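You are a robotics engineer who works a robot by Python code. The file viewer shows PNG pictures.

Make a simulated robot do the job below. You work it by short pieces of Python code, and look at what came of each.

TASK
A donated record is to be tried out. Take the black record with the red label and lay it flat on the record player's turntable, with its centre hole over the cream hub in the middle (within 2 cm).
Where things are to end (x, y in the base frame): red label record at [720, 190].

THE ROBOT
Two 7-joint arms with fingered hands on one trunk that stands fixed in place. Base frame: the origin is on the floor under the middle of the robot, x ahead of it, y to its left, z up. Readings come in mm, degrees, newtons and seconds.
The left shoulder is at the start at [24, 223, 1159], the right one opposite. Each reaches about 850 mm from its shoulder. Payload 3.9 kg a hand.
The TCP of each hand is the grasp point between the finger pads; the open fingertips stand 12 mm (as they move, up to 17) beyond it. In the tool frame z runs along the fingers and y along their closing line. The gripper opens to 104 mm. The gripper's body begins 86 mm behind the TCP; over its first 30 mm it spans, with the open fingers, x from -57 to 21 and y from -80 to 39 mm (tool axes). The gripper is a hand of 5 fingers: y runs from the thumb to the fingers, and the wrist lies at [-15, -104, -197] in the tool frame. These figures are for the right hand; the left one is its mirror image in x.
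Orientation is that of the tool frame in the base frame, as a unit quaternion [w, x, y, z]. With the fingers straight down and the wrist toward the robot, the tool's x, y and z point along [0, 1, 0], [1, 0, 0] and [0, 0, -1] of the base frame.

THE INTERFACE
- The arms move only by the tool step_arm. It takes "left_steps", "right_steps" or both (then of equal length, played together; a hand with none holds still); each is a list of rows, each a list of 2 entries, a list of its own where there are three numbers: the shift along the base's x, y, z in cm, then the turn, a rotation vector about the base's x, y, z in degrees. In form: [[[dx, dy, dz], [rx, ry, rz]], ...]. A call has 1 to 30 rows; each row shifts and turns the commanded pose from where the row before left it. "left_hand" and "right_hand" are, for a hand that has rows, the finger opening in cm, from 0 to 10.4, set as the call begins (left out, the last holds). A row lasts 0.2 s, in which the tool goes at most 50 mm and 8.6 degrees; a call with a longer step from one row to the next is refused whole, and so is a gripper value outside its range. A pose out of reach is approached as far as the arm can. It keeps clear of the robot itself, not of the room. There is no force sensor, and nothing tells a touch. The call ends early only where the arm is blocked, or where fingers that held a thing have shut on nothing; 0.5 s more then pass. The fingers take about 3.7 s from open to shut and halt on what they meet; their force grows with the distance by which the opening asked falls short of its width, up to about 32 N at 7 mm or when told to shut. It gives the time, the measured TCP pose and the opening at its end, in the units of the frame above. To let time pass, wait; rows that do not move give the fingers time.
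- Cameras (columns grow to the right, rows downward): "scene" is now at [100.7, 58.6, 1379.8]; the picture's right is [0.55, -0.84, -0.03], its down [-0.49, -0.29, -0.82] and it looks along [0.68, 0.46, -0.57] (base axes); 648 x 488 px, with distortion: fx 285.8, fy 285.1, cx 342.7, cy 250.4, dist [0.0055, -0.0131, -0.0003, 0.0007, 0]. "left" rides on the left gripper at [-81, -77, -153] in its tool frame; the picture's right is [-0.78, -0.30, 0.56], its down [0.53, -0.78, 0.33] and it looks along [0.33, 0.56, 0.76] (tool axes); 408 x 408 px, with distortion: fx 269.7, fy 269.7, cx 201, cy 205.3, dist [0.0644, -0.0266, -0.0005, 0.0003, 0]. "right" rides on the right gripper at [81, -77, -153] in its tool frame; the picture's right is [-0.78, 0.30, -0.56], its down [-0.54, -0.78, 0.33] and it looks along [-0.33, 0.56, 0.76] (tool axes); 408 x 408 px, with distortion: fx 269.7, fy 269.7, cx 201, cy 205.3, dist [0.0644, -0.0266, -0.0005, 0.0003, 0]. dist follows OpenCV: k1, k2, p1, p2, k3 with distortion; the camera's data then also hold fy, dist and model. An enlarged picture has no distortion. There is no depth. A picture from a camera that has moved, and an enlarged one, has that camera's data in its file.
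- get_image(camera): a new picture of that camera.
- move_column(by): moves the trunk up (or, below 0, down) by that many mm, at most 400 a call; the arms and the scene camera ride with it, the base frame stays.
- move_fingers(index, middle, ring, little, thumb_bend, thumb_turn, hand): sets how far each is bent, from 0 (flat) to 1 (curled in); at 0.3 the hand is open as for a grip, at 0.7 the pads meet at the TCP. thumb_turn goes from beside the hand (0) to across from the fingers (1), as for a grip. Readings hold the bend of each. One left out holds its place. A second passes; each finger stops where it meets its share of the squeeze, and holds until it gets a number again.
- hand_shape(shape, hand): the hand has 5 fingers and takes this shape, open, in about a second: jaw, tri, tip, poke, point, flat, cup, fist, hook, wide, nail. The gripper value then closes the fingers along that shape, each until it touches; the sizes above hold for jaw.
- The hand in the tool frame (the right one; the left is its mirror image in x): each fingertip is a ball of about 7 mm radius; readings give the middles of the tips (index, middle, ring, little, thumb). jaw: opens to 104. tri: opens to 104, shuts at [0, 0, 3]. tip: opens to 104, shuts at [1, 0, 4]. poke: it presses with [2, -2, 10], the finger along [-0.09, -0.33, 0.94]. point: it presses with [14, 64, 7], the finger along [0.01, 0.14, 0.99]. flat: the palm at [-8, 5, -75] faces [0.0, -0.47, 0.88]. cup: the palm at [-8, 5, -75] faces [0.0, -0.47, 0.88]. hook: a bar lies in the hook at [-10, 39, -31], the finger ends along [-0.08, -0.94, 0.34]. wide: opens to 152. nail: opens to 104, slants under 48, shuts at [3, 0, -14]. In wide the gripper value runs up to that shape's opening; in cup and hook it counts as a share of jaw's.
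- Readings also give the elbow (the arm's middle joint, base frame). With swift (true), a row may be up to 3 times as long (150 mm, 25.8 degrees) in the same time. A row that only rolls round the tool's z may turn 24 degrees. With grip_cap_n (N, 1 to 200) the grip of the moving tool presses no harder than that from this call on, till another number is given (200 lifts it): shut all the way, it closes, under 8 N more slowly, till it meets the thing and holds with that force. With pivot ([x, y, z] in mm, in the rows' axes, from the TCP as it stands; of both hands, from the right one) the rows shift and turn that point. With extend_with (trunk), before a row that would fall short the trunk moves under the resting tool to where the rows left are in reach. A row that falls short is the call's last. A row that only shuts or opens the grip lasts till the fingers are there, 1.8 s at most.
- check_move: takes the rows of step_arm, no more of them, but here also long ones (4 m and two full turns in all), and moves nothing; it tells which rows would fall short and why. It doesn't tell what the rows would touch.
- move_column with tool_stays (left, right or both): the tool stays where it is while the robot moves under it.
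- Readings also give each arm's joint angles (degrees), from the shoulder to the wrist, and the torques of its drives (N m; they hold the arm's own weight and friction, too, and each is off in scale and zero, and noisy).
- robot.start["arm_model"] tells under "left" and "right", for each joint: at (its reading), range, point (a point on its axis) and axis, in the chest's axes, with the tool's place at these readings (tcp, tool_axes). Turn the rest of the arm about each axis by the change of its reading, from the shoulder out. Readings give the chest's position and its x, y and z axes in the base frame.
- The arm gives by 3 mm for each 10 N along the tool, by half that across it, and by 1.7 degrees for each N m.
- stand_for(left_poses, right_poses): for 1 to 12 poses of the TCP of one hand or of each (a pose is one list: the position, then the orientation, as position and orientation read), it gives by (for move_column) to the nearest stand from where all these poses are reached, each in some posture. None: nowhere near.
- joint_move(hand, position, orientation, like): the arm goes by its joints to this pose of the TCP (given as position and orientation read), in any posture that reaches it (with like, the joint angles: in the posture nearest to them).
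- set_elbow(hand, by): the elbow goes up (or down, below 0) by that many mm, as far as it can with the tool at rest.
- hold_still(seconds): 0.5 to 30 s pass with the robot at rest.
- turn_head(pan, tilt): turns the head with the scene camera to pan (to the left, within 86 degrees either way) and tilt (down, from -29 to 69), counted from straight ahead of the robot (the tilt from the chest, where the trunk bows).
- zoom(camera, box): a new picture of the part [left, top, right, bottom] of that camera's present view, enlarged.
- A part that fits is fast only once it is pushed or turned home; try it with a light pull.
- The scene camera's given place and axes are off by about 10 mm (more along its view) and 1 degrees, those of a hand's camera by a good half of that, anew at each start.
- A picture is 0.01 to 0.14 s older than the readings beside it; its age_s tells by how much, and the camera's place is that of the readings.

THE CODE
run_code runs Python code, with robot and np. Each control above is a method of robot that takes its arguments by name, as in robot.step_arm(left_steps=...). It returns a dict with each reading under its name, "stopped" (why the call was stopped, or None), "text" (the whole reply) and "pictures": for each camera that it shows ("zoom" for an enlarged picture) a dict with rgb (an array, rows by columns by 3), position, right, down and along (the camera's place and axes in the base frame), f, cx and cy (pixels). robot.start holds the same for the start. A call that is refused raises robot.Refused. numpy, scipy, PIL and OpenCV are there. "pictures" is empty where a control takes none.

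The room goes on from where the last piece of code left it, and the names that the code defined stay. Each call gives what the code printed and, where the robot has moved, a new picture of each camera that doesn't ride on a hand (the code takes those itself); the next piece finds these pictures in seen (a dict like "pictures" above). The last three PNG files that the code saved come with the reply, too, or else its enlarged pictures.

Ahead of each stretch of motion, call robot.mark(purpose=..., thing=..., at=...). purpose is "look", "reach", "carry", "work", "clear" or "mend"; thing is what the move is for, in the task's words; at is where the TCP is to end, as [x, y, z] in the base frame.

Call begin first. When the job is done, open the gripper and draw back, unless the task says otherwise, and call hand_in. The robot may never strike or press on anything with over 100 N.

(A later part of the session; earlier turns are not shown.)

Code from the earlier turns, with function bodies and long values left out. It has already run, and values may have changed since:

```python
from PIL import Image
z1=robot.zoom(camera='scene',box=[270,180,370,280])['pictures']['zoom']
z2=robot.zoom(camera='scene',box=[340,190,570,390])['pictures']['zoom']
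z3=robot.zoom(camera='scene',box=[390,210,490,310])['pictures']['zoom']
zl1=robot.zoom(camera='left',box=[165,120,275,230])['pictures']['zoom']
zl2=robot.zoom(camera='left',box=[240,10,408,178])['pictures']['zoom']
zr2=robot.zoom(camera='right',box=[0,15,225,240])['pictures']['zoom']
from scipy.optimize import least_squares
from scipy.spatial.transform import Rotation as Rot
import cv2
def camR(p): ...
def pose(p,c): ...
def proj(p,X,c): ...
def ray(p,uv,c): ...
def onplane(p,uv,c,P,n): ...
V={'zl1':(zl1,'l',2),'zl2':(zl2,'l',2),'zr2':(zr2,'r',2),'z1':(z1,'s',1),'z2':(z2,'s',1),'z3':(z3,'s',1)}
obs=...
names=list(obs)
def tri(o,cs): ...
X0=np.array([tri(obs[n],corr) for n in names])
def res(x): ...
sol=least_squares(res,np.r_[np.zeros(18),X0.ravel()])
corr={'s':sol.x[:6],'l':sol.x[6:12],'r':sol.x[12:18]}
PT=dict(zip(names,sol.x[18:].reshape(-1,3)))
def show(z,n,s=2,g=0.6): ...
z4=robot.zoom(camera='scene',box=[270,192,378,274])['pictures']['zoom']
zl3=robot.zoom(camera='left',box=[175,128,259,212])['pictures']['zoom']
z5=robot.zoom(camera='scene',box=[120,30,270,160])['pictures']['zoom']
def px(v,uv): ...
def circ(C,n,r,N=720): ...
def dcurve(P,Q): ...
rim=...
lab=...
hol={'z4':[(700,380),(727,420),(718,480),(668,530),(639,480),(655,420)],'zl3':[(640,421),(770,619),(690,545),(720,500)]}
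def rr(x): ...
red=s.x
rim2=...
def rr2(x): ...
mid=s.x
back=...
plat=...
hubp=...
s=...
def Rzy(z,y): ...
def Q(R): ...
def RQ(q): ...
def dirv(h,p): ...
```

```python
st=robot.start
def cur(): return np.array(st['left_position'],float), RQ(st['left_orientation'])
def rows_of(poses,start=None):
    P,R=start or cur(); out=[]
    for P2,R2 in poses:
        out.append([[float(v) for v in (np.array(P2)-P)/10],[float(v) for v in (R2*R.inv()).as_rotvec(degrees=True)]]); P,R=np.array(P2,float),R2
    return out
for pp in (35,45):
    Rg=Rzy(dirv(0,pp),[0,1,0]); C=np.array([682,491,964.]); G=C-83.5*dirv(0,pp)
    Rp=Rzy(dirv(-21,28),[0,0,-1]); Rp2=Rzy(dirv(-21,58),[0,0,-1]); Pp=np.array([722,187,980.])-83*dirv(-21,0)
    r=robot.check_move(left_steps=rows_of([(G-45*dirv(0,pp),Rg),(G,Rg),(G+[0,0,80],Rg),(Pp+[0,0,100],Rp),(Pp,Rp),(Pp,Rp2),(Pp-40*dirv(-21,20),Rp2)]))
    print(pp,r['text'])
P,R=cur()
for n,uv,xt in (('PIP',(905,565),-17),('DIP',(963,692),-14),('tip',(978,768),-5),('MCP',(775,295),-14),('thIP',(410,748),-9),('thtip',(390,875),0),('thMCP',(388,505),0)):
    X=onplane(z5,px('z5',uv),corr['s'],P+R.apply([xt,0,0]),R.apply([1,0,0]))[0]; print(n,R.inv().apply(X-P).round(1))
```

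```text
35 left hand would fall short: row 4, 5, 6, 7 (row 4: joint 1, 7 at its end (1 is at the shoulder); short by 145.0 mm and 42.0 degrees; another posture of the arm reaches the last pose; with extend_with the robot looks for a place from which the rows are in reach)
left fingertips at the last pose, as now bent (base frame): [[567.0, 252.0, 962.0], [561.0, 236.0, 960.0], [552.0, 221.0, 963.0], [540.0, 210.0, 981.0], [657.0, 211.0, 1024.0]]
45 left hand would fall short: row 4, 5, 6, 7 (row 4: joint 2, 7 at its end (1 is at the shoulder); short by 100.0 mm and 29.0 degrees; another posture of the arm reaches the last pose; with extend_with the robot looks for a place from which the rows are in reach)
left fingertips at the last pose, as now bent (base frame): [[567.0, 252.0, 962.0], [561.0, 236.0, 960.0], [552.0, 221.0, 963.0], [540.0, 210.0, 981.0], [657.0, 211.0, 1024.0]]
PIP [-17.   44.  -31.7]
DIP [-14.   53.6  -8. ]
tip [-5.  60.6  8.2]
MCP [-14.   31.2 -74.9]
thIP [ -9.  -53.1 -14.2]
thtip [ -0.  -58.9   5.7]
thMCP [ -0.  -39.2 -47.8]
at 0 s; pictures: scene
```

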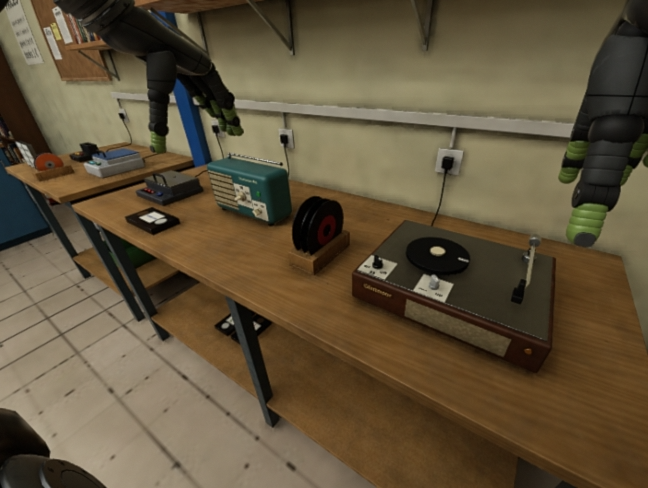

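```python
am=robot.start['arm_model']['left']; q0=np.array(am['at']); rng=np.array(am['range']); AP=np.array(am['point']); AX=np.array(am['axis']); AX/=np.linalg.norm(AX,axis=1)[:,None]
CP=np.array(st['chest position']); CA=np.array(st['chest axes']).T
def rod(a,t):
    K=np.array([[0,-a[2],a[1]],[a[2],0,-a[0]],[-a[1],a[0],0]]); return np.eye(3)+np.sin(t)*K+(1-np.cos(t))*K@K
def fk(q):
    R=np.eye(3);t=np.zeros(3);pts=[]
    for i in range(7):
        pts.append(CP+CA@(R@AP[i]+t)); Ri=rod(AX[i],np.radians(q[i]-q0[i])); t=t+R@(AP[i]-Ri@AP[i]); R=R@Ri
    return CP+CA@(R@np.array(am['tcp'])+t), CA@R@np.array(am['tool_axes']).T, np.array(pts)
print(fk(q0)[0],fk(q0)[1].round(3),fk(q0)[2][3])
def ik(P,R,qs,w=0.02):
    Rm=R.as_matrix()
    def f(q):
        p,r,_=fk(q); return np.r_[p-P,3*Rot.from_matrix(r@Rm.T).as_rotvec(degrees=True),w*(q-qs)]
    s=least_squares(f,np.clip(qs,rng[:,0]+3.1,rng[:,1]-3.1),bounds=(rng[:,0]+3,rng[:,1]-3),max_nfev=60); return s.x,np.linalg.norm(s.fun[:6])
rs=np.random.default_rng(0)
for name,P_,R_ in (('pick',G,Rg),('place',Pp,Rp),('place2',Pp,Rp2)):
    print(name); out=[]
    for i in range(30):
        q,e=ik(P_,R_,rs.uniform(rng[:,0],rng[:,1]))
        if e<1.5: out.append(q)
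    for q in sorted(out,key=lambda q:(q[5]>0,fk(q)[2][3][2])): print(q.round(0),fk(q)[2][3].round(0),fk(q)[2][5].round(0))
```

```text
[ 350.5484   450.36566 1293.6976 ] [[-0.     1.     0.   ]
 [ 1.     0.     0.001]
 [ 0.001  0.    -1.   ]] [  12.96596  517.88783 1304.51948]
pick
[ 48.  13.  15.  89. -23. -83.  76.] [263. 302. 950.] [ 473.  387. 1152.]
[ 48.  12.  17.  89. -24. -82.  75.] [266. 296. 950.] [ 473.  387. 1152.]
[ 65. -13.  50.  89. -48. -63.  48.] [ 315.  165. 1019.] [ 473.  386. 1152.]
[ 54.  50. -30.  89.  13. -87. 116.] [ 205.  466. 1034.] [ 473.  387. 1152.]
[ 72. -18.  62.  89. -53. -56.  41.] [ 324.  141. 1056.] [ 473.  387. 1152.]
[ 74.  61. -65.  89.  28. -81. 132.] [ 195.  500. 1112.] [ 473.  387. 1152.]
[ 81.  62. -75.  89.  31. -79. 136.] [ 194.  503. 1131.] [ 473.  387. 1152.]
[-63. 122.  54.  89.  45. -67. 152.] [ 199.  493. 1226.] [ 473.  387. 1152.]
[ 125.   54. -139.   89.   48.  -62.  156.] [ 204.  482. 1254.] [ 473.  387. 1152.]
[-44. 140.  15.  89.  58. -48. 169.] [ 224.  431. 1318.] [ 473.  387. 1152.]
[127.  -5. 143.  89.  10.  -5. -90.] [ 305.  207. 1329.] [ 473.  387. 1152.]
[  47.   16.   12.   89.  160.   84. -101.] [257. 319. 950.] [ 473.  386. 1152.]
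[  48.   12.   17.   89.  155.   82. -105.] [266. 295. 950.] [ 473.  386. 1152.]
[ 47.  18.  11.  89. 161.  85. -99.] [255. 326. 951.] [ 473.  386. 1152.]
[  68.  -15.   56.   89.  130.   60. -135.] [ 319.  153. 1035.] [ 473.  387. 1152.]
[  60.   55.  -42.   89. -161.   85.  -58.] [ 200.  483. 1063.] [ 473.  387. 1152.]
[  60.   55.  -42.   89. -161.   85.  -58.] [ 200.  483. 1063.] [ 473.  387. 1152.]
[  60.   55.  -42.   89. -161.   85.  -58.] [ 200.  483. 1063.] [ 473.  387. 1152.]
[  60.   55.  -42.   89. -161.   85.  -58.] [ 200.  483. 1063.] [ 473.  386. 1152.]
[  78.  -20.   70.   89.  124.   51. -143.] [ 329.  129. 1084.] [ 473.  387. 1152.]
[  97.   62.  -97.   89. -143.   74.  -38.] [ 194.  504. 1170.] [ 473.  387. 1152.]
[123.  -9. 137.  89. 139.   7. 147.] [ 313.  185. 1312.] [ 473.  387. 1152.]
[124.  -8. 139.  89. 152.   6. 132.] [ 310.  192. 1318.] [ 473.  387. 1152.]
[125.  -7. 140.  89. 161.   5. 122.] [ 309.  196. 1321.] [ 473.  387. 1152.]
[ -43.  144.   10.   89. -120.   45.   -8.] [ 230.  413. 1331.] [ 473.  386. 1152.]
[ 127.   -4.  144.   89. -161.    5.   81.] [ 304.  210. 1332.] [ 473.  387. 1152.]
[ 127.   -4.  144.   89. -158.    5.   78.] [ 304.  211. 1332.] [ 473.  386. 1152.]
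place
[  54.    9.   -6.   83.   20. -109.  169.] [289. 270. 973.] [ 522.  248. 1165.]
[  56.  -11.   18.   83.  -10. -111.  147.] [294. 168. 982.] [ 522.  248. 1165.]
[  60.  -20.   31.   83.  -25. -107.  136.] [ 296.  121. 1008.] [ 522.  248. 1165.]
[ 102.   42. -103.   83.   88.  -60. -158.] [ 280.  426. 1195.] [ 522.  248. 1165.]
[ 112.   38. -120.   83.   99.  -51. -159.] [ 280.  413. 1239.] [ 522.  248. 1165.]
[  54.    8.   -5.   83. -161.  109.  -12.] [290. 266. 972.] [ 522.  248. 1165.]
[ 59. -17.  27.  83. 159. 108. -41.] [296. 134. 999.] [ 522.  248. 1165.]
[ 60. -20.  32.  83. 155. 107. -44.] [ 296.  121. 1008.] [ 522.  248. 1165.]
[  86.   42.  -78.   83. -105.   73.   20.] [ 280.  427. 1133.] [ 522.  248. 1165.]
[  91.   42.  -86.   83. -100.   69.   21.] [ 280.  429. 1153.] [ 522.  248. 1165.]
[ 93.  42. -90.  83. -99.  67.  21.] [ 280.  429. 1162.] [ 522.  248. 1165.]
[ 100.   42. -101.   83.  -93.   62.   22.] [ 280.  427. 1189.] [ 522.  248. 1165.]
[ 102.   42. -103.   83.  -92.   60.   22.] [ 280.  426. 1196.] [ 522.  248. 1165.]
[ 110.   40. -116.   83.  -84.   53.   22.] [ 280.  418. 1228.] [ 522.  248. 1165.]
[-63. 144.  51.  83. -75.  46.  20.] [ 280.  403. 1261.] [ 522.  248. 1165.]
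[-63. 144.  51.  83. -75.  46.  20.] [ 280.  403. 1261.] [ 522.  248. 1165.]
place2
[  83.  -17.   47.   43.  -56. -112.  142.] [ 340.  143. 1120.] [ 624.  208. 1203.]
[  83.  -17.   47.   43.  -56. -112.  142.] [ 340.  143. 1120.] [ 624.  208. 1203.]
[  83.  -17.   47.   43.  -56. -112.  142.] [ 340.  143. 1120.] [ 624.  208. 1203.]
[  83.  -17.   47.   43.  -56. -112.  142.] [ 340.  143. 1120.] [ 624.  208. 1203.]
[  88.  -20.   65.   42.  -73. -106.  139.] [ 338.  128. 1144.] [ 624.  209. 1203.]
[ 83. -17.  47.  42. 124. 112. -38.] [ 340.  143. 1120.] [ 624.  208. 1203.]
[  84.   15.  -51.   42. -124.  112.   -1.] [ 343.  291. 1125.] [ 624.  208. 1203.]
[ 88. -20.  65.  42. 107. 106. -41.] [ 338.  128. 1144.] [ 624.  208. 1203.]
[ 89. -20.  65.  42. 107. 106. -41.] [ 338.  128. 1145.] [ 624.  208. 1203.]
[  90.   18.  -68.   42. -108.  106.    1.] [ 342.  305. 1149.] [ 624.  208. 1203.]
[ 93.  19. -80.  42. -97. 102.   2.] [ 341.  309. 1167.] [ 624.  208. 1203.]
[ 94.  19. -83.  42. -94. 101.   2.] [ 341.  310. 1172.] [ 624.  208. 1203.]
[ 101.   19. -102.   42.  -78.   95.    2.] [ 338.  309. 1201.] [ 624.  208. 1203.]
[ 102.   18. -104.   42.  -76.   94.    2.] [ 338.  308. 1205.] [ 624.  208. 1203.]
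[ 102.   18. -104.   42.  -76.   94.    2.] [ 338.  308. 1205.] [ 624.  208. 1203.]
[ 104.   18. -111.   42.  -70.   91.    1.] [ 337.  305. 1215.] [ 624.  208. 1203.]
[105. -20. 114.  42.  65.  90. -40.] [ 333.  128. 1218.] [ 625.  209. 1203.]
[ 109.   15. -126.   43.  -56.   86.   -1.] [ 336.  294. 1237.] [ 624.  208. 1203.]
[ 111.   14. -134.   42.  -49.   84.   -3.] [ 335.  286. 1247.] [ 624.  208. 1203.]
[112. -15. 138.  42.  42.  82. -35.] [ 331.  149. 1251.] [ 624.  208. 1203.]
[ 113.   11. -144.   42.  -39.   81.   -6.] [ 334.  273. 1258.] [ 624.  208. 1203.]
at 0 s; pictures: none, as the robot has not moved
```

```python
zg=dirv(0,45); Rg=Rzy(zg,[0,1,0]); C=np.array([682,491,964.]); G=C-83.5*zg
robot.mark(purpose='reach',thing='red label record',at=[float(v) for v in G])
st=robot.hand_shape(shape='tri',hand='left'); print(st['left_fingertips'],st['left_bend'])
A=G-170*zg
st=robot.joint_move(hand='left',position=[float(v) for v in A],orientation=Q(Rg),like=[97,75,-97,110,-143,60,-38]); print(st['text'])
L1=robot.get_image(camera='left')['pictures']['left']; show(L1,'L1',2,0.7)
```

```text
[[-8.4, 57.8, 2.7], [9.3, 59.6, 2.8], [26.0, -7.2, -52.2], [37.0, -8.2, -55.4], [-0.1, -59.3, 2.1]] [0.31, 0.3, 0.93, 0.92, 0.3, 0.97]
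time: 7.7
left_position: [501.2, 490.7, 1142.4]
left_orientation: [0.384, -0.001, 0.924, 0.0]
left_opening: 102.1
left_shape: tri
left_bend: [0.31, 0.3, 0.95, 0.96, 0.3, 0.97]
left_fingertips: [[-8.4, 57.8, 2.7], [9.3, 59.6, 2.8], [24.8, -7.0, -55.2], [36.0, -8.1, -61.8], [-0.1, -59.9, 2.6]]
left_joint angles: [108.2, 78.2, -85.6, 112.8, -134.5, 93.9, -48.5]
left_joint torques: [9.27, -3.87, 5.88, -0.55, -0.9, -0.15, -0.11]
left_elbow: [106.9, 540.5, 1183.8]
right_position: [369.3, 26.9, 1288.8]
right_orientation: [0.001, 0.707, 0.707, 0.0]
right_opening: 104.0
right_shape: jaw
right_bend: [0.3, 0.3, 0.3, 0.3, 0.3, 0.97]
right_fingertips: [[6.1, 58.2, 3.1], [-11.3, 58.7, 4.5], [-27.7, 58.8, 0.3], [-42.6, 57.1, -19.0], [-0.4, -58.7, 1.7]]
right_joint angles: [146.8, 13.9, -90.1, 91.9, -73.4, 93.4, -101.6]
right_joint torques: [10.24, 2.71, 4.45, -4.03, -0.79, -0.23, 0.01]
right_elbow: [216.6, -283.4, 1419.9]
trunk travel left (down, up): [-276.0, 116.0]
chest position: [-15.0, 2.1, 1159.8]
chest axes: [[0.9987, -0.0001, -0.0502], [0.0, 1.0, -0.002], [0.0502, 0.002, 0.9987]]
head pan, tilt: [33.1, 32.4]
at 8 s; pictures: scene, L1.png
```

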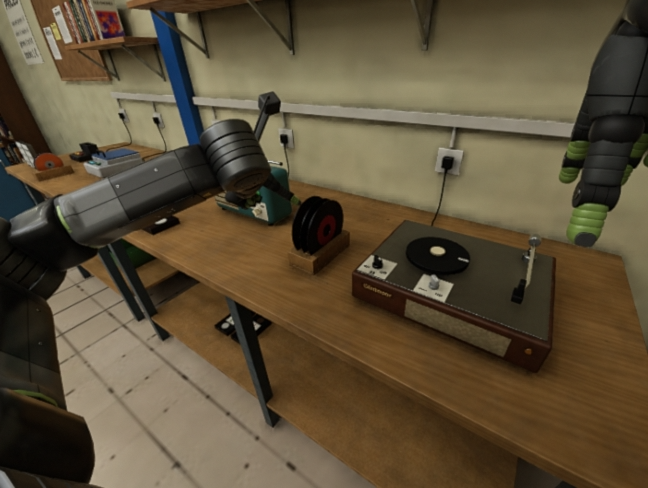

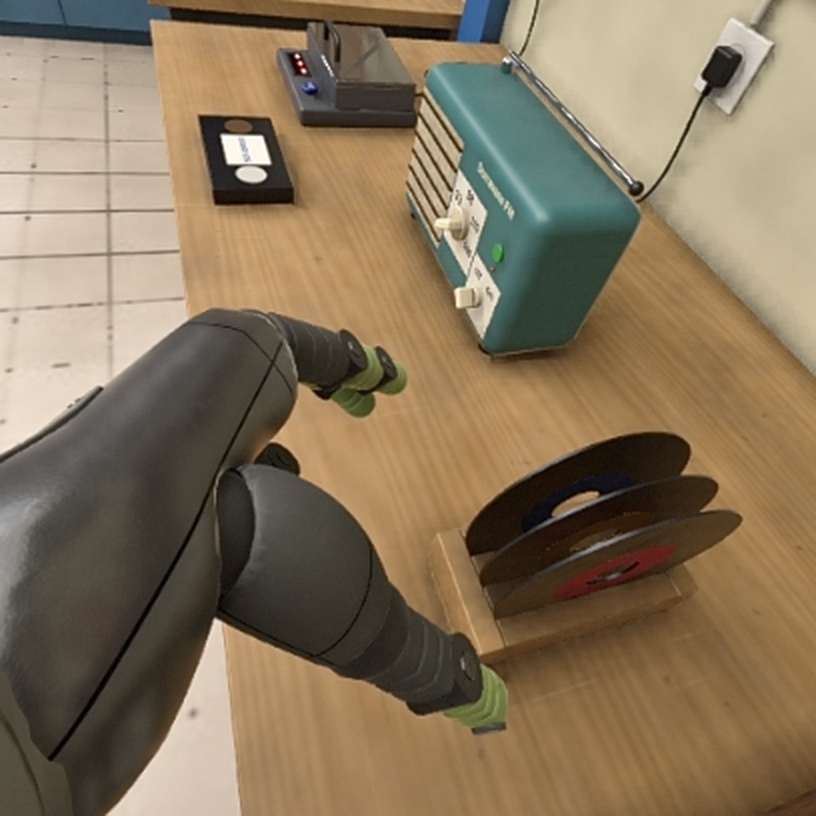

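```python
za=robot.zoom(camera='left',box=[205,190,380,365])['pictures']['zoom']; show(za,'za',3,0.7); V['za']=(za,'l',3); stA=st
r=robot.check_move(left_steps=rows_of([(G-45*zg,Rg),(G,Rg),(G+[0,0,80],Rg),(Pp+[0,0,100],Rp),(Pp,Rp),(Pp,Rp2),(Pp-40*dirv(-21,20),Rp2)])); print(r['text'])
def line(P2,R2,n,start=None,ease=True):
    P,R=start or cur(); rv=(R2*R.inv()).as_rotvec(); out=[]
    for i in range(1,n+1):
        s=i/n
        if ease: s=0.5*s+0.5*(3*s*s-2*s**3)
        out.append((P+(np.array(P2)-P)*s,Rot.from_rotvec(rv*s)*R))
    return out
def rep():
    print({k:st[k] for k in ('stopped','time','left_position','left_orientation','left_opening','left_bend','left_fingertips','left_joint angles','left_joint torques')})
def go(poses,**k):
    global st
    st=robot.step_arm(left_steps=rows_of(poses),**k); rep()
if 'short' not in r['text']:
    go(line(G-42*zg,Rg,14),left_hand=1.4)
    L2=robot.get_image(camera='left')['pictures']['left']; show(L2,'L2',2,0.7)
```

```text
every row is in reach
left fingertips at the last pose, as now bent (base frame): [[570.0, 256.0, 961.0], [563.0, 239.0, 960.0], [580.0, 216.0, 1045.0], [574.0, 206.0, 1051.0], [659.0, 212.0, 1025.0]]
{'stopped': None, 'time': 11.1, 'left_position': [595.4, 489.8, 1052.5], 'left_orientation': [0.384, -0.001, 0.924, 0.0], 'left_opening': 14.3, 'left_bend': [0.65, 0.65, 0.95, 0.96, 0.65, 1.0], 'left_fingertips': [[-8.5, 13.7, 4.0], [8.5, 13.7, 3.6], [24.8, -7.0, -55.2], [35.8, -8.1, -62.1], [-0.1, -15.3, 1.9]], 'left_joint angles': [98.1, 66.6, -92.6, 96.1, -142.3, 80.0, -40.4], 'left_joint torques': [12.24, -1.37, 6.27, 0.16, -1.03, -0.07, -0.07]}
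at 11 s; pictures: scene, za.png, L2.png
```

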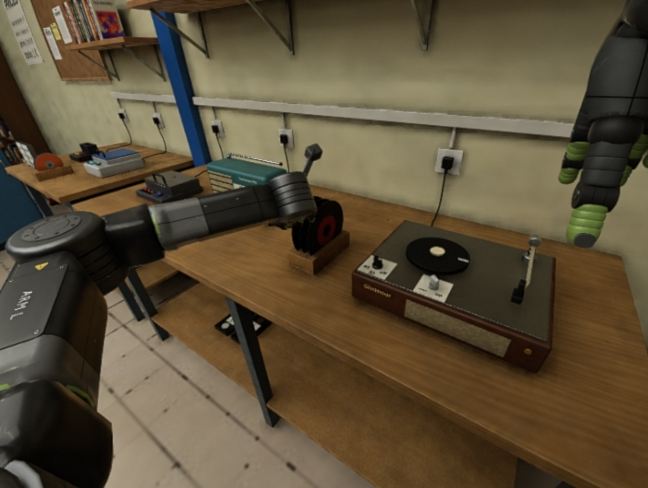

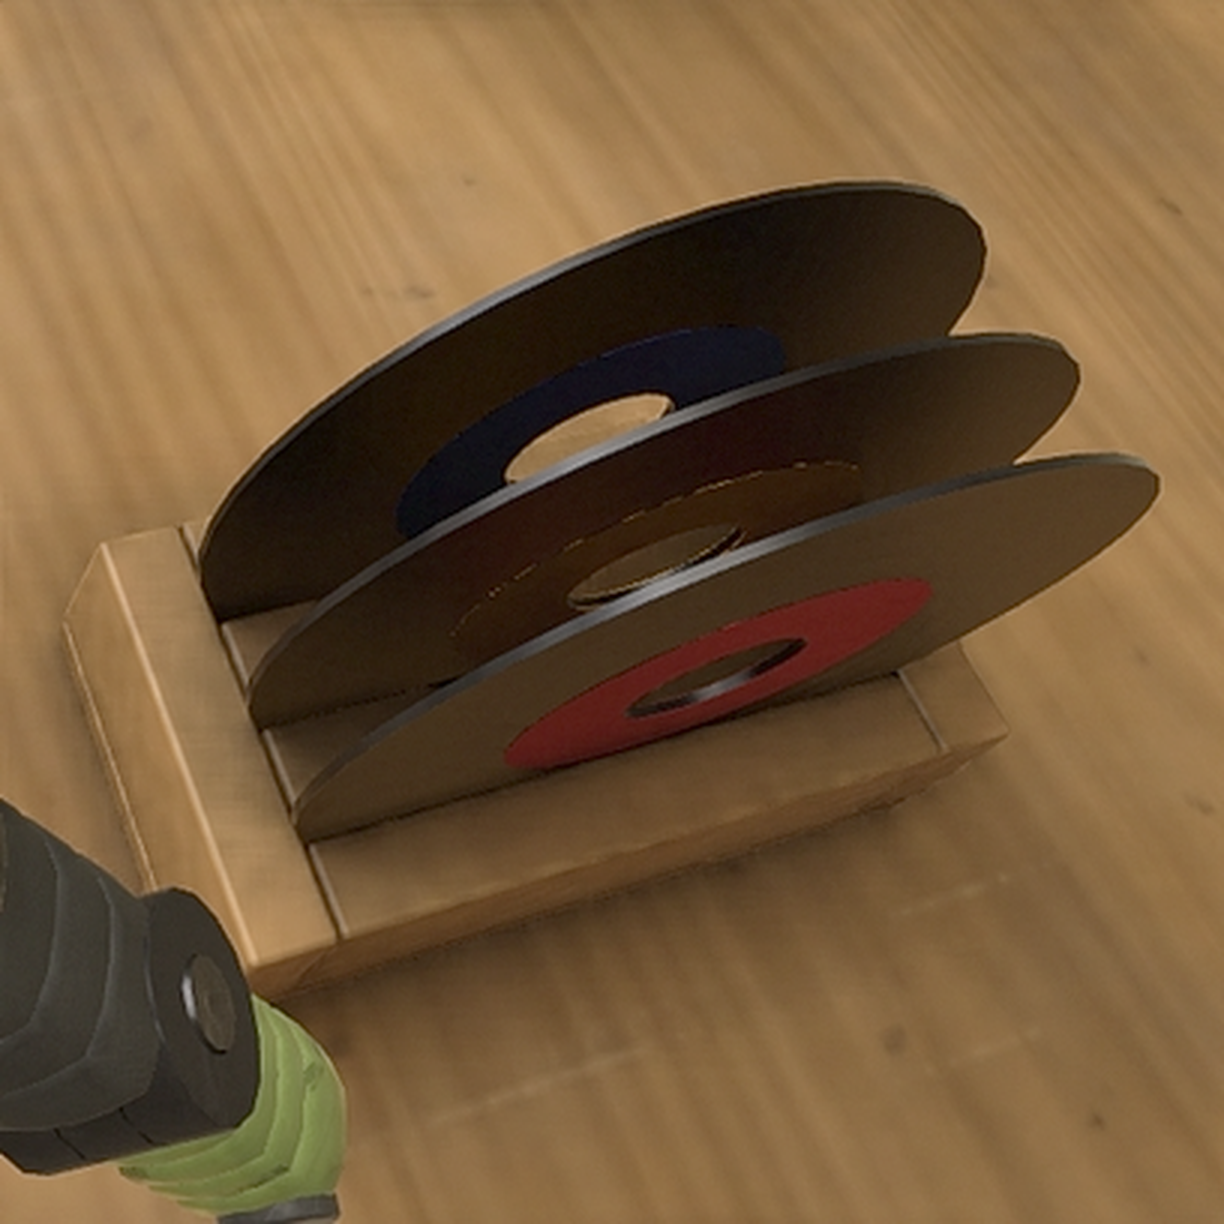

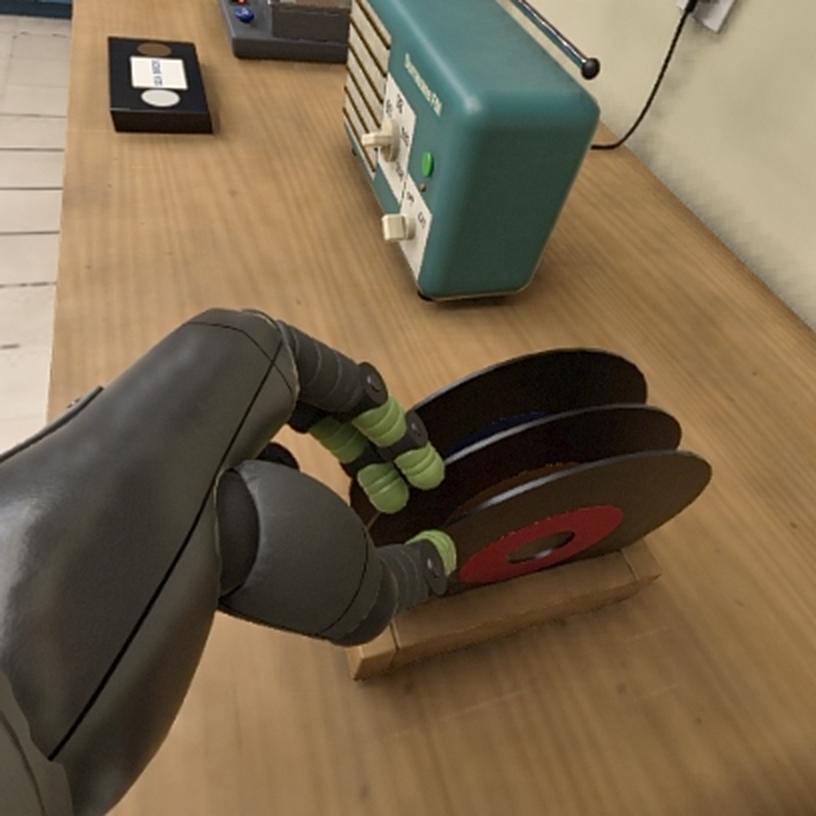

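```python
zb=robot.zoom(camera='left',box=[168,160,363,355])['pictures']['zoom']; show(zb,'zb',3,0.6); V['zb']=(zb,'l',3); stB=st
zc=robot.zoom(camera='left',box=[140,175,270,305])['pictures']['zoom']; show(zc,'zc',3,0.7); V['zc']=(zc,'l',3)
zd=robot.zoom(camera='scene',box=[255,185,365,280])['pictures']['zoom']; show(zd,'zd',2,0.5); V['zd']=(zd,'s',2)
```

```text
at 11 s; pictures: zb.png, zc.png, zd.png
```

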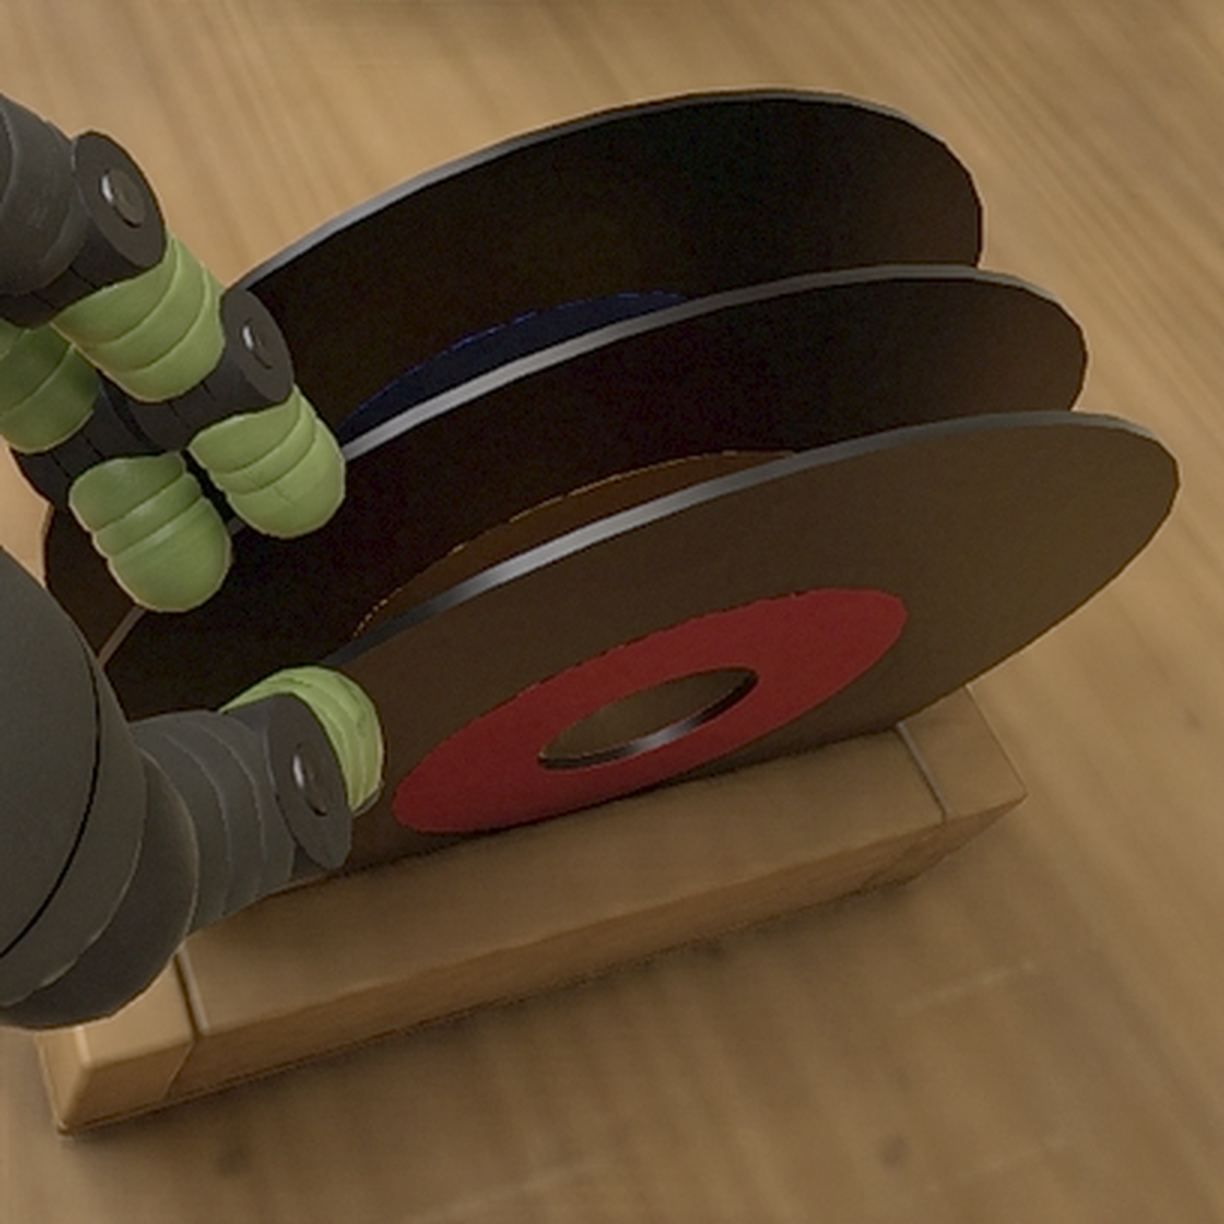

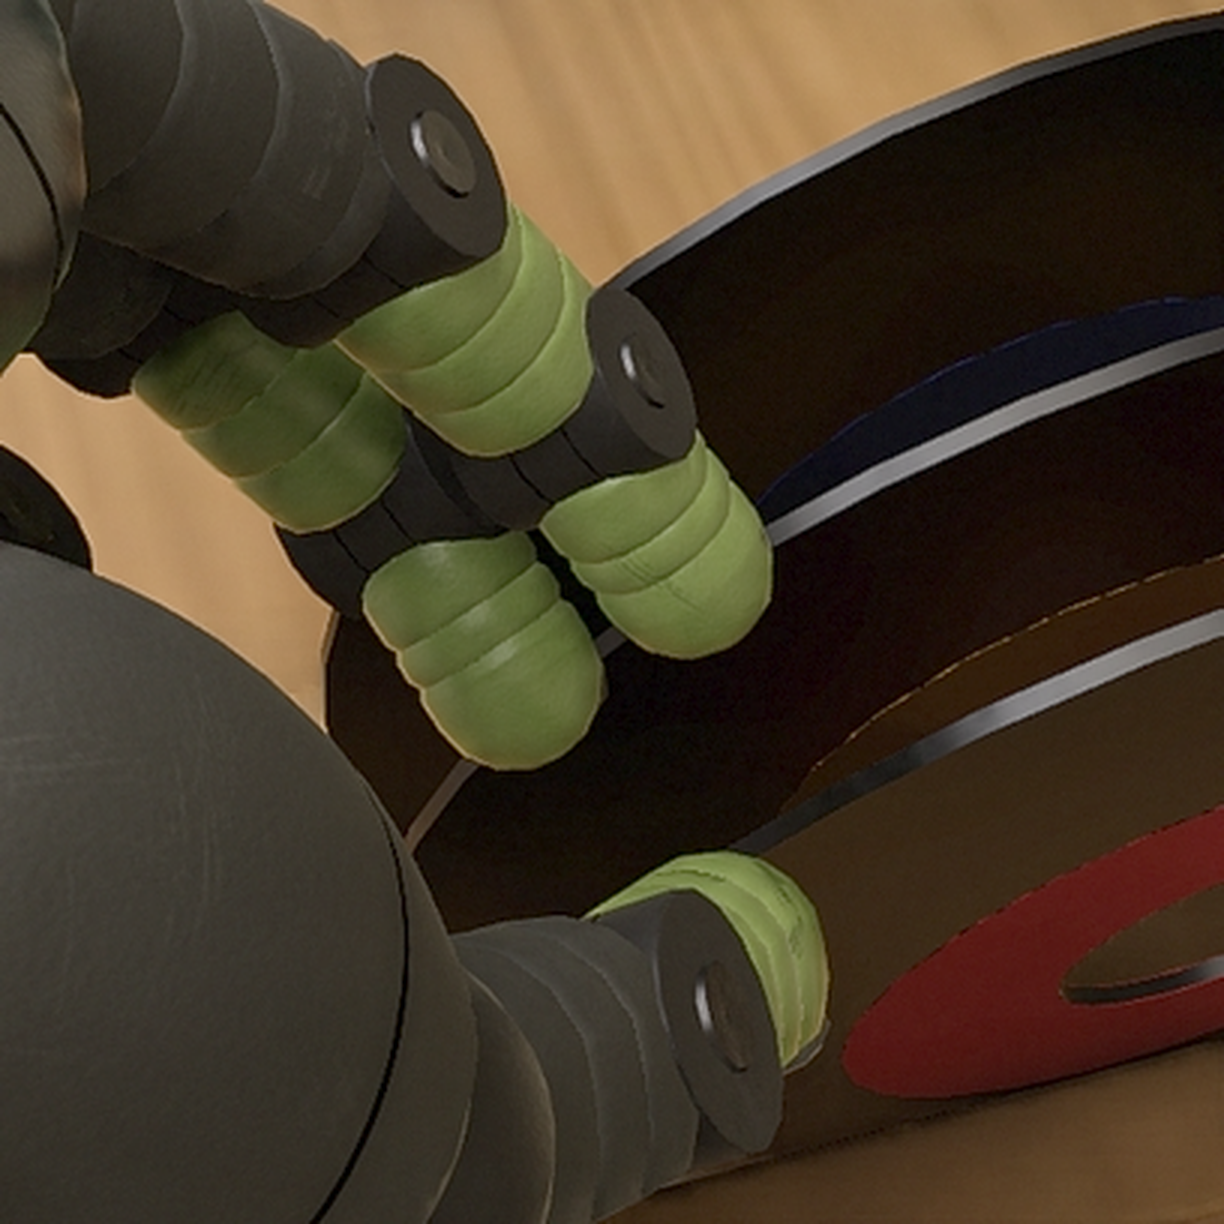

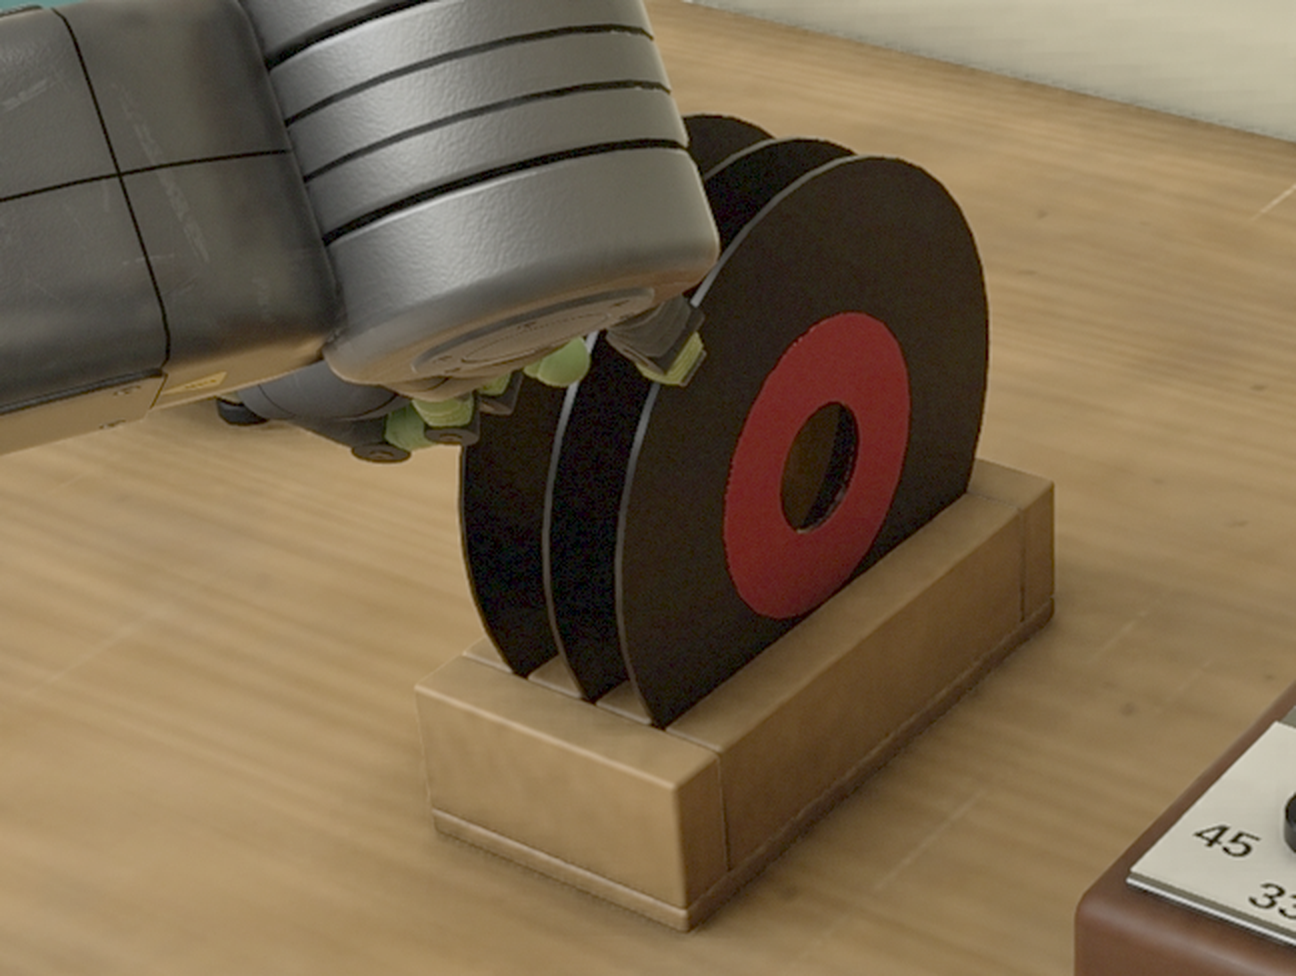

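```python
obs['rnrt'].update({'za':(250,968),'zb':(88,1074)})
obs['rnlt'].update({'za':(103,544)})
obs['rfrt'].update({'za':(1008,735),'zb':(1027,795)})
obs['rnlb'].update({'za':(62,625)})
obs['rnrb'].update({'zb':(60,1134)})
obs['seamn']={'za':(339,936),'zb':(198,1038),'zl3':(1102,918),'z4':(568,784)}
obs['seamf']={'za':(943,751),'zb':(948,819),'zl3':(765,281),'z4':(916,501)}
obs['rnrt']['zl3']=(1149,1013); obs['rfrt']['zl3']=(731,208)
obs['rnrt']['z4']=(518,826); obs['rfrt']['z4']=(954,474); obs['rnlt']['z4']=(215,710)
obs.pop('hole',None); names=list(obs)
rim['za']=[(298,822),(325,785),(400,730),(500,668),(620,613),(760,560),(900,505),(1040,468),(1120,462),(1158,485),(1130,528),(1050,588),(965,635)]
rim['zb']=[(350,660),(450,607),(600,542),(750,485),(900,443),(1050,423),(1140,438),(1178,480),(1150,545),(1070,615),(970,682),(905,720)]
lab['za']=[(505,755),(530,769),(650,742),(800,682),(900,625),(932,590),(900,578),(800,597),(680,640),(560,703)]
lab['zb']=[(392,805),(440,832),(560,818),(700,762),(830,690),(906,615),(850,588),(750,601),(600,655),(460,733)]
hol['za']=[(626,711),(805,643),(715,659),(725,697)]
hol['zb']=[(538,760),(758,680),(650,687),(660,746),(730,667),(570,770)]
rim2['za']=[(250,705),(285,650),(400,560),(520,495),(680,425),(850,368),(980,343),(1050,346),(1080,380),(1050,430)]
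rim2['zb']=[(370,447),(500,388),(650,330),(800,292),(930,278),(1030,293),(1085,350),(1075,400),(125,635)]
back={'zb':[(450,590),(600,521),(750,468),(900,430)],'za':[(620,597),(760,544),(900,495)],'zl3':back['zl3']}
grp={'zl1':0,'zl2':0,'zl3':0,'za':1,'zb':2,'zc':2}
PB,RB=np.array(stB['left_position']),RQ(stB['left_orientation']); PA,RA=np.array(stA['left_position']),RQ(stA['left_orientation'])
tips=[('zc',PB+RB.apply([-8.5,13.7,3.8]),(685,571)),('zc',PB+RB.apply([8.5,13.7,3.6]),(520,688)),('zc',PB+RB.apply([0,-15.3,2.2]),(728,955))]
print([proj(zc,X,corr['l'])*3+1 for v,X,uv in tips])
def unpack(x):
    cs={'s':x[:6],'l':x[6:12],'r':x[12:18]}; g=x[18:36].reshape(3,6)
    cv={v:cs[V[v][1]]+(g[grp[v]] if v in grp else 0) for v in V}
    return cs,g,cv,x[36:44],x[44:49],x[49],x[50:].reshape(-1,3)
def res(x):
    cs,g,cv,rd,md,th,X=unpack(x); r=[]
    for v in V:
        ii=[i for i,n in enumerate(names) if v in obs[n]]
        if ii: r+=list(((proj(V[v][0],X[ii],cv[v])-px(v,[obs[names[i]][v] for i in ii]))/0.8).ravel())
    n=[rd[3],1,rd[4]]
    for dd,cc in ((rim,circ(rd[:3],n,rd[5],240)),(lab,circ(rd[:3],n,rd[6],120)),(hol,circ(rd[:3],n,rd[7],120)),(rim2,circ(md[:3],[md[3],1,md[4]],rd[5],240)),(back,circ(rd[:3]+[0,th,0],n,rd[5],240))):
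        for v,p in dd.items(): r+=list(dcurve(px(v,p),proj(V[v][0],cc,cv[v]))/0.8)
    for v,Xt,uv in tips: r+=list((proj(V[v][0],Xt,cs['l'])[0]-px(v,uv))/2.5)
    r+=list(x[:3]/[6,6,10])+list(x[3:6]/.8)
    for j in (6,12): r+=list(x[j:j+3]/[3.5,3.5,5])+list(x[j+3:j+6]/.4)
    r+=list((g/[1.2,1.2,1.2,.12,.12,.12]).ravel())
    zs=np.array([X[names.index(n),2] for n in ['sfr','snr','sfl','snl','cfl','cfr','cnl','cnr','tfl','tnr']]); r+=list((zs-zs.mean())/.7)
    return np.array(r)
X0=np.array([tri(obs[n],corr) for n in names])
sol=least_squares(res,np.r_[corr['s'],corr['l'],corr['r'],np.zeros(18),red,mid,2.5,X0.ravel()],loss='soft_l1',x_scale='jac',max_nfev=40)
cs,g,cv,red,mid,th,X=unpack(sol.x); corr=cs; PT=dict(zip(names,X))
np.set_printoptions(suppress=True,precision=3)
print(sol.cost,len(sol.fun),cs,g,red,mid,th,sep='\n')
for n in names: print(n,PT[n].round(1))
print([proj(zc,X,corr['l'])*3+1 for v,X,uv in tips])
# record in the present tool frame
R1,t1=pose(zb,cv['zb']);R2,t2=pose(zb,cs['l'])
for c in (red,mid):
    Cc=R2.T@(R1@(c[:3]-t1))+t2; nn=R2.T@R1@np.array([c[3],1,c[4]]); print(Cc,RB.inv().apply(Cc-PB),RB.inv().apply(nn))
for n,uv,xt in (('PIP',(445,153),-19),('DIP',(645,375),-17),('thIP',(722,1017),-9.5)):
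    Xx=onplane(zc,px('zc',uv),corr['l'],PB+RB.apply([xt,0,0]),RB.apply([1,0,0]))[0]; print(n,RB.inv().apply(Xx-PB).round(1))
```

```text
[array([[635.70247935, 550.07741555]]), array([[464.91631746, 657.07507074]]), array([[656.3742444 , 947.65100586]])]
88.04627673689865
369
{'s': array([-0.069, -0.241, 12.113, -1.474, -0.598,  0.275]), 'l': array([-4.658, -1.994, -1.304,  0.382, -0.157, -0.051]), 'r': array([ 1.169, -2.745, -8.507,  0.098, -0.332, -0.005])}
[[ 0.159 -0.001 -0.109  0.063  0.061  0.121]
 [-0.461  0.091  0.21  -0.01  -0.03  -0.027]
 [ 0.336  0.105 -0.015 -0.002 -0.047 -0.051]]
[679.545 491.599 973.351   0.004   0.023  86.716  43.875  18.775]
[679.183 515.488 973.986   0.004   0.027]
2.071408206135687
hub [718.6 188.9 986.4]
mi [720.4 138.4 979.8]
mo [720.1 116.5 980.6]
sfr [642.5 258.9 966.9]
snr [573.1 258.9 967.3]
sfl [642.5 328.6 967. ]
snl [571.1 328.4 967.3]
cfl [636.6 191.6 966.9]
cfr [636.3 125.7 967. ]
cnl [571.5 191.7 966.9]
cnr [570.9 125.7 966.9]
tfl [867.7 327.9 966.6]
tnr [569.5 -50.5 967. ]
rnrt [585.5 473.4 928.7]
rnlt [585.4 563.7 928.7]
rnrb [585.8 474.3 879.8]
rfrt [773.3 473.3 928.2]
rnlb [587.9 566.5 877.6]
knob1 [604.2 288.1 994.3]
knob2 [599.3 155.  994.6]
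cw [ 841.7   -2.  1006.2]
seamn [604.3 473.7 928.6]
seamf [754.1 473.6 928.9]
[array([[691.695, 569.436]]), array([[520.51 , 675.492]]), array([[717.264, 965.564]])]
[679.118 491.908 973.315] [ -2.94    2.015 115.199] [-0.02   1.    -0.013]
[678.728 515.797 973.946] [ -3.155  25.904 114.495] [-0.023  1.    -0.017]
PIP [-19.   30.4 -33.8]
DIP [-17.   21.4 -10.8]
thIP [ -9.5 -26.  -18.7]
at 11 s; pictures: none, as the robot has not moved
```

```python
G1=PB+RB.apply([-2.5,-1.5,33.5])
robot.mark(purpose='reach',thing='red label record',at=[float(v) for v in G1])
go([(PB+RB.apply([-2.5*a,-1.5*a,z]),RB) for a,z in ((.3,6),(.7,14),(1,21),(1,27),(1,31),(1,33.5))])
ze=robot.zoom(camera='left',box=[160,150,375,365])['pictures']['zoom']; V['ze']=(ze,'l',3)
def overlay(z,c,curves,n,s=3,g=0.6,pts=()):
    im=show(z,None,s,g).copy()
    for cc in curves:
        for u in ((proj(z,cc,c)+.5)*s-.5): cv2.circle(im,(int(round(u[0])),int(round(u[1]))),1,(0,255,255),-1)
    for X in pts:
        u=((proj(z,X,c)+.5)*s-.5)[0]; cv2.circle(im,(int(round(u[0])),int(round(u[1]))),4,(255,0,255),-1)
    Image.fromarray(im).save(n+'.png')
def tipsW():
    P,R=cur(); return P+R.apply(np.array(st['left_fingertips']))
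overlay(ze,cv['zb'],[circ(red[:3],[red[3],1,red[4]],r,120) for r in red[5:8]]+[circ(mid[:3],[mid[3],1,mid[4]],red[5],120)],'ze',pts=tipsW())
zf=robot.zoom(camera='scene',box=[255,185,365,280])['pictures']['zoom']; show(zf,'zf',2,0.5);
```

```text
{'stopped': None, 'time': 13.2, 'left_position': [620.4, 490.3, 1031.8], 'left_orientation': [0.382, -0.001, 0.924, -0.001], 'left_opening': 14.6, 'left_bend': [0.65, 0.65, 0.95, 0.96, 0.64, 1.0], 'left_fingertips': [[-8.5, 13.7, 4.0], [7.9, 13.4, 4.2], [24.8, -7.0, -55.2], [35.8, -8.1, -62.1], [-0.1, -15.3, 1.9]], 'left_joint angles': [95.4, 62.7, -93.1, 90.3, -143.6, 76.7, -39.2], 'left_joint torques': [13.96, 0.4, 6.21, -0.49, -1.07, -0.03, -0.1]}
at 13 s; pictures: scene, ze.png, zf.png
```

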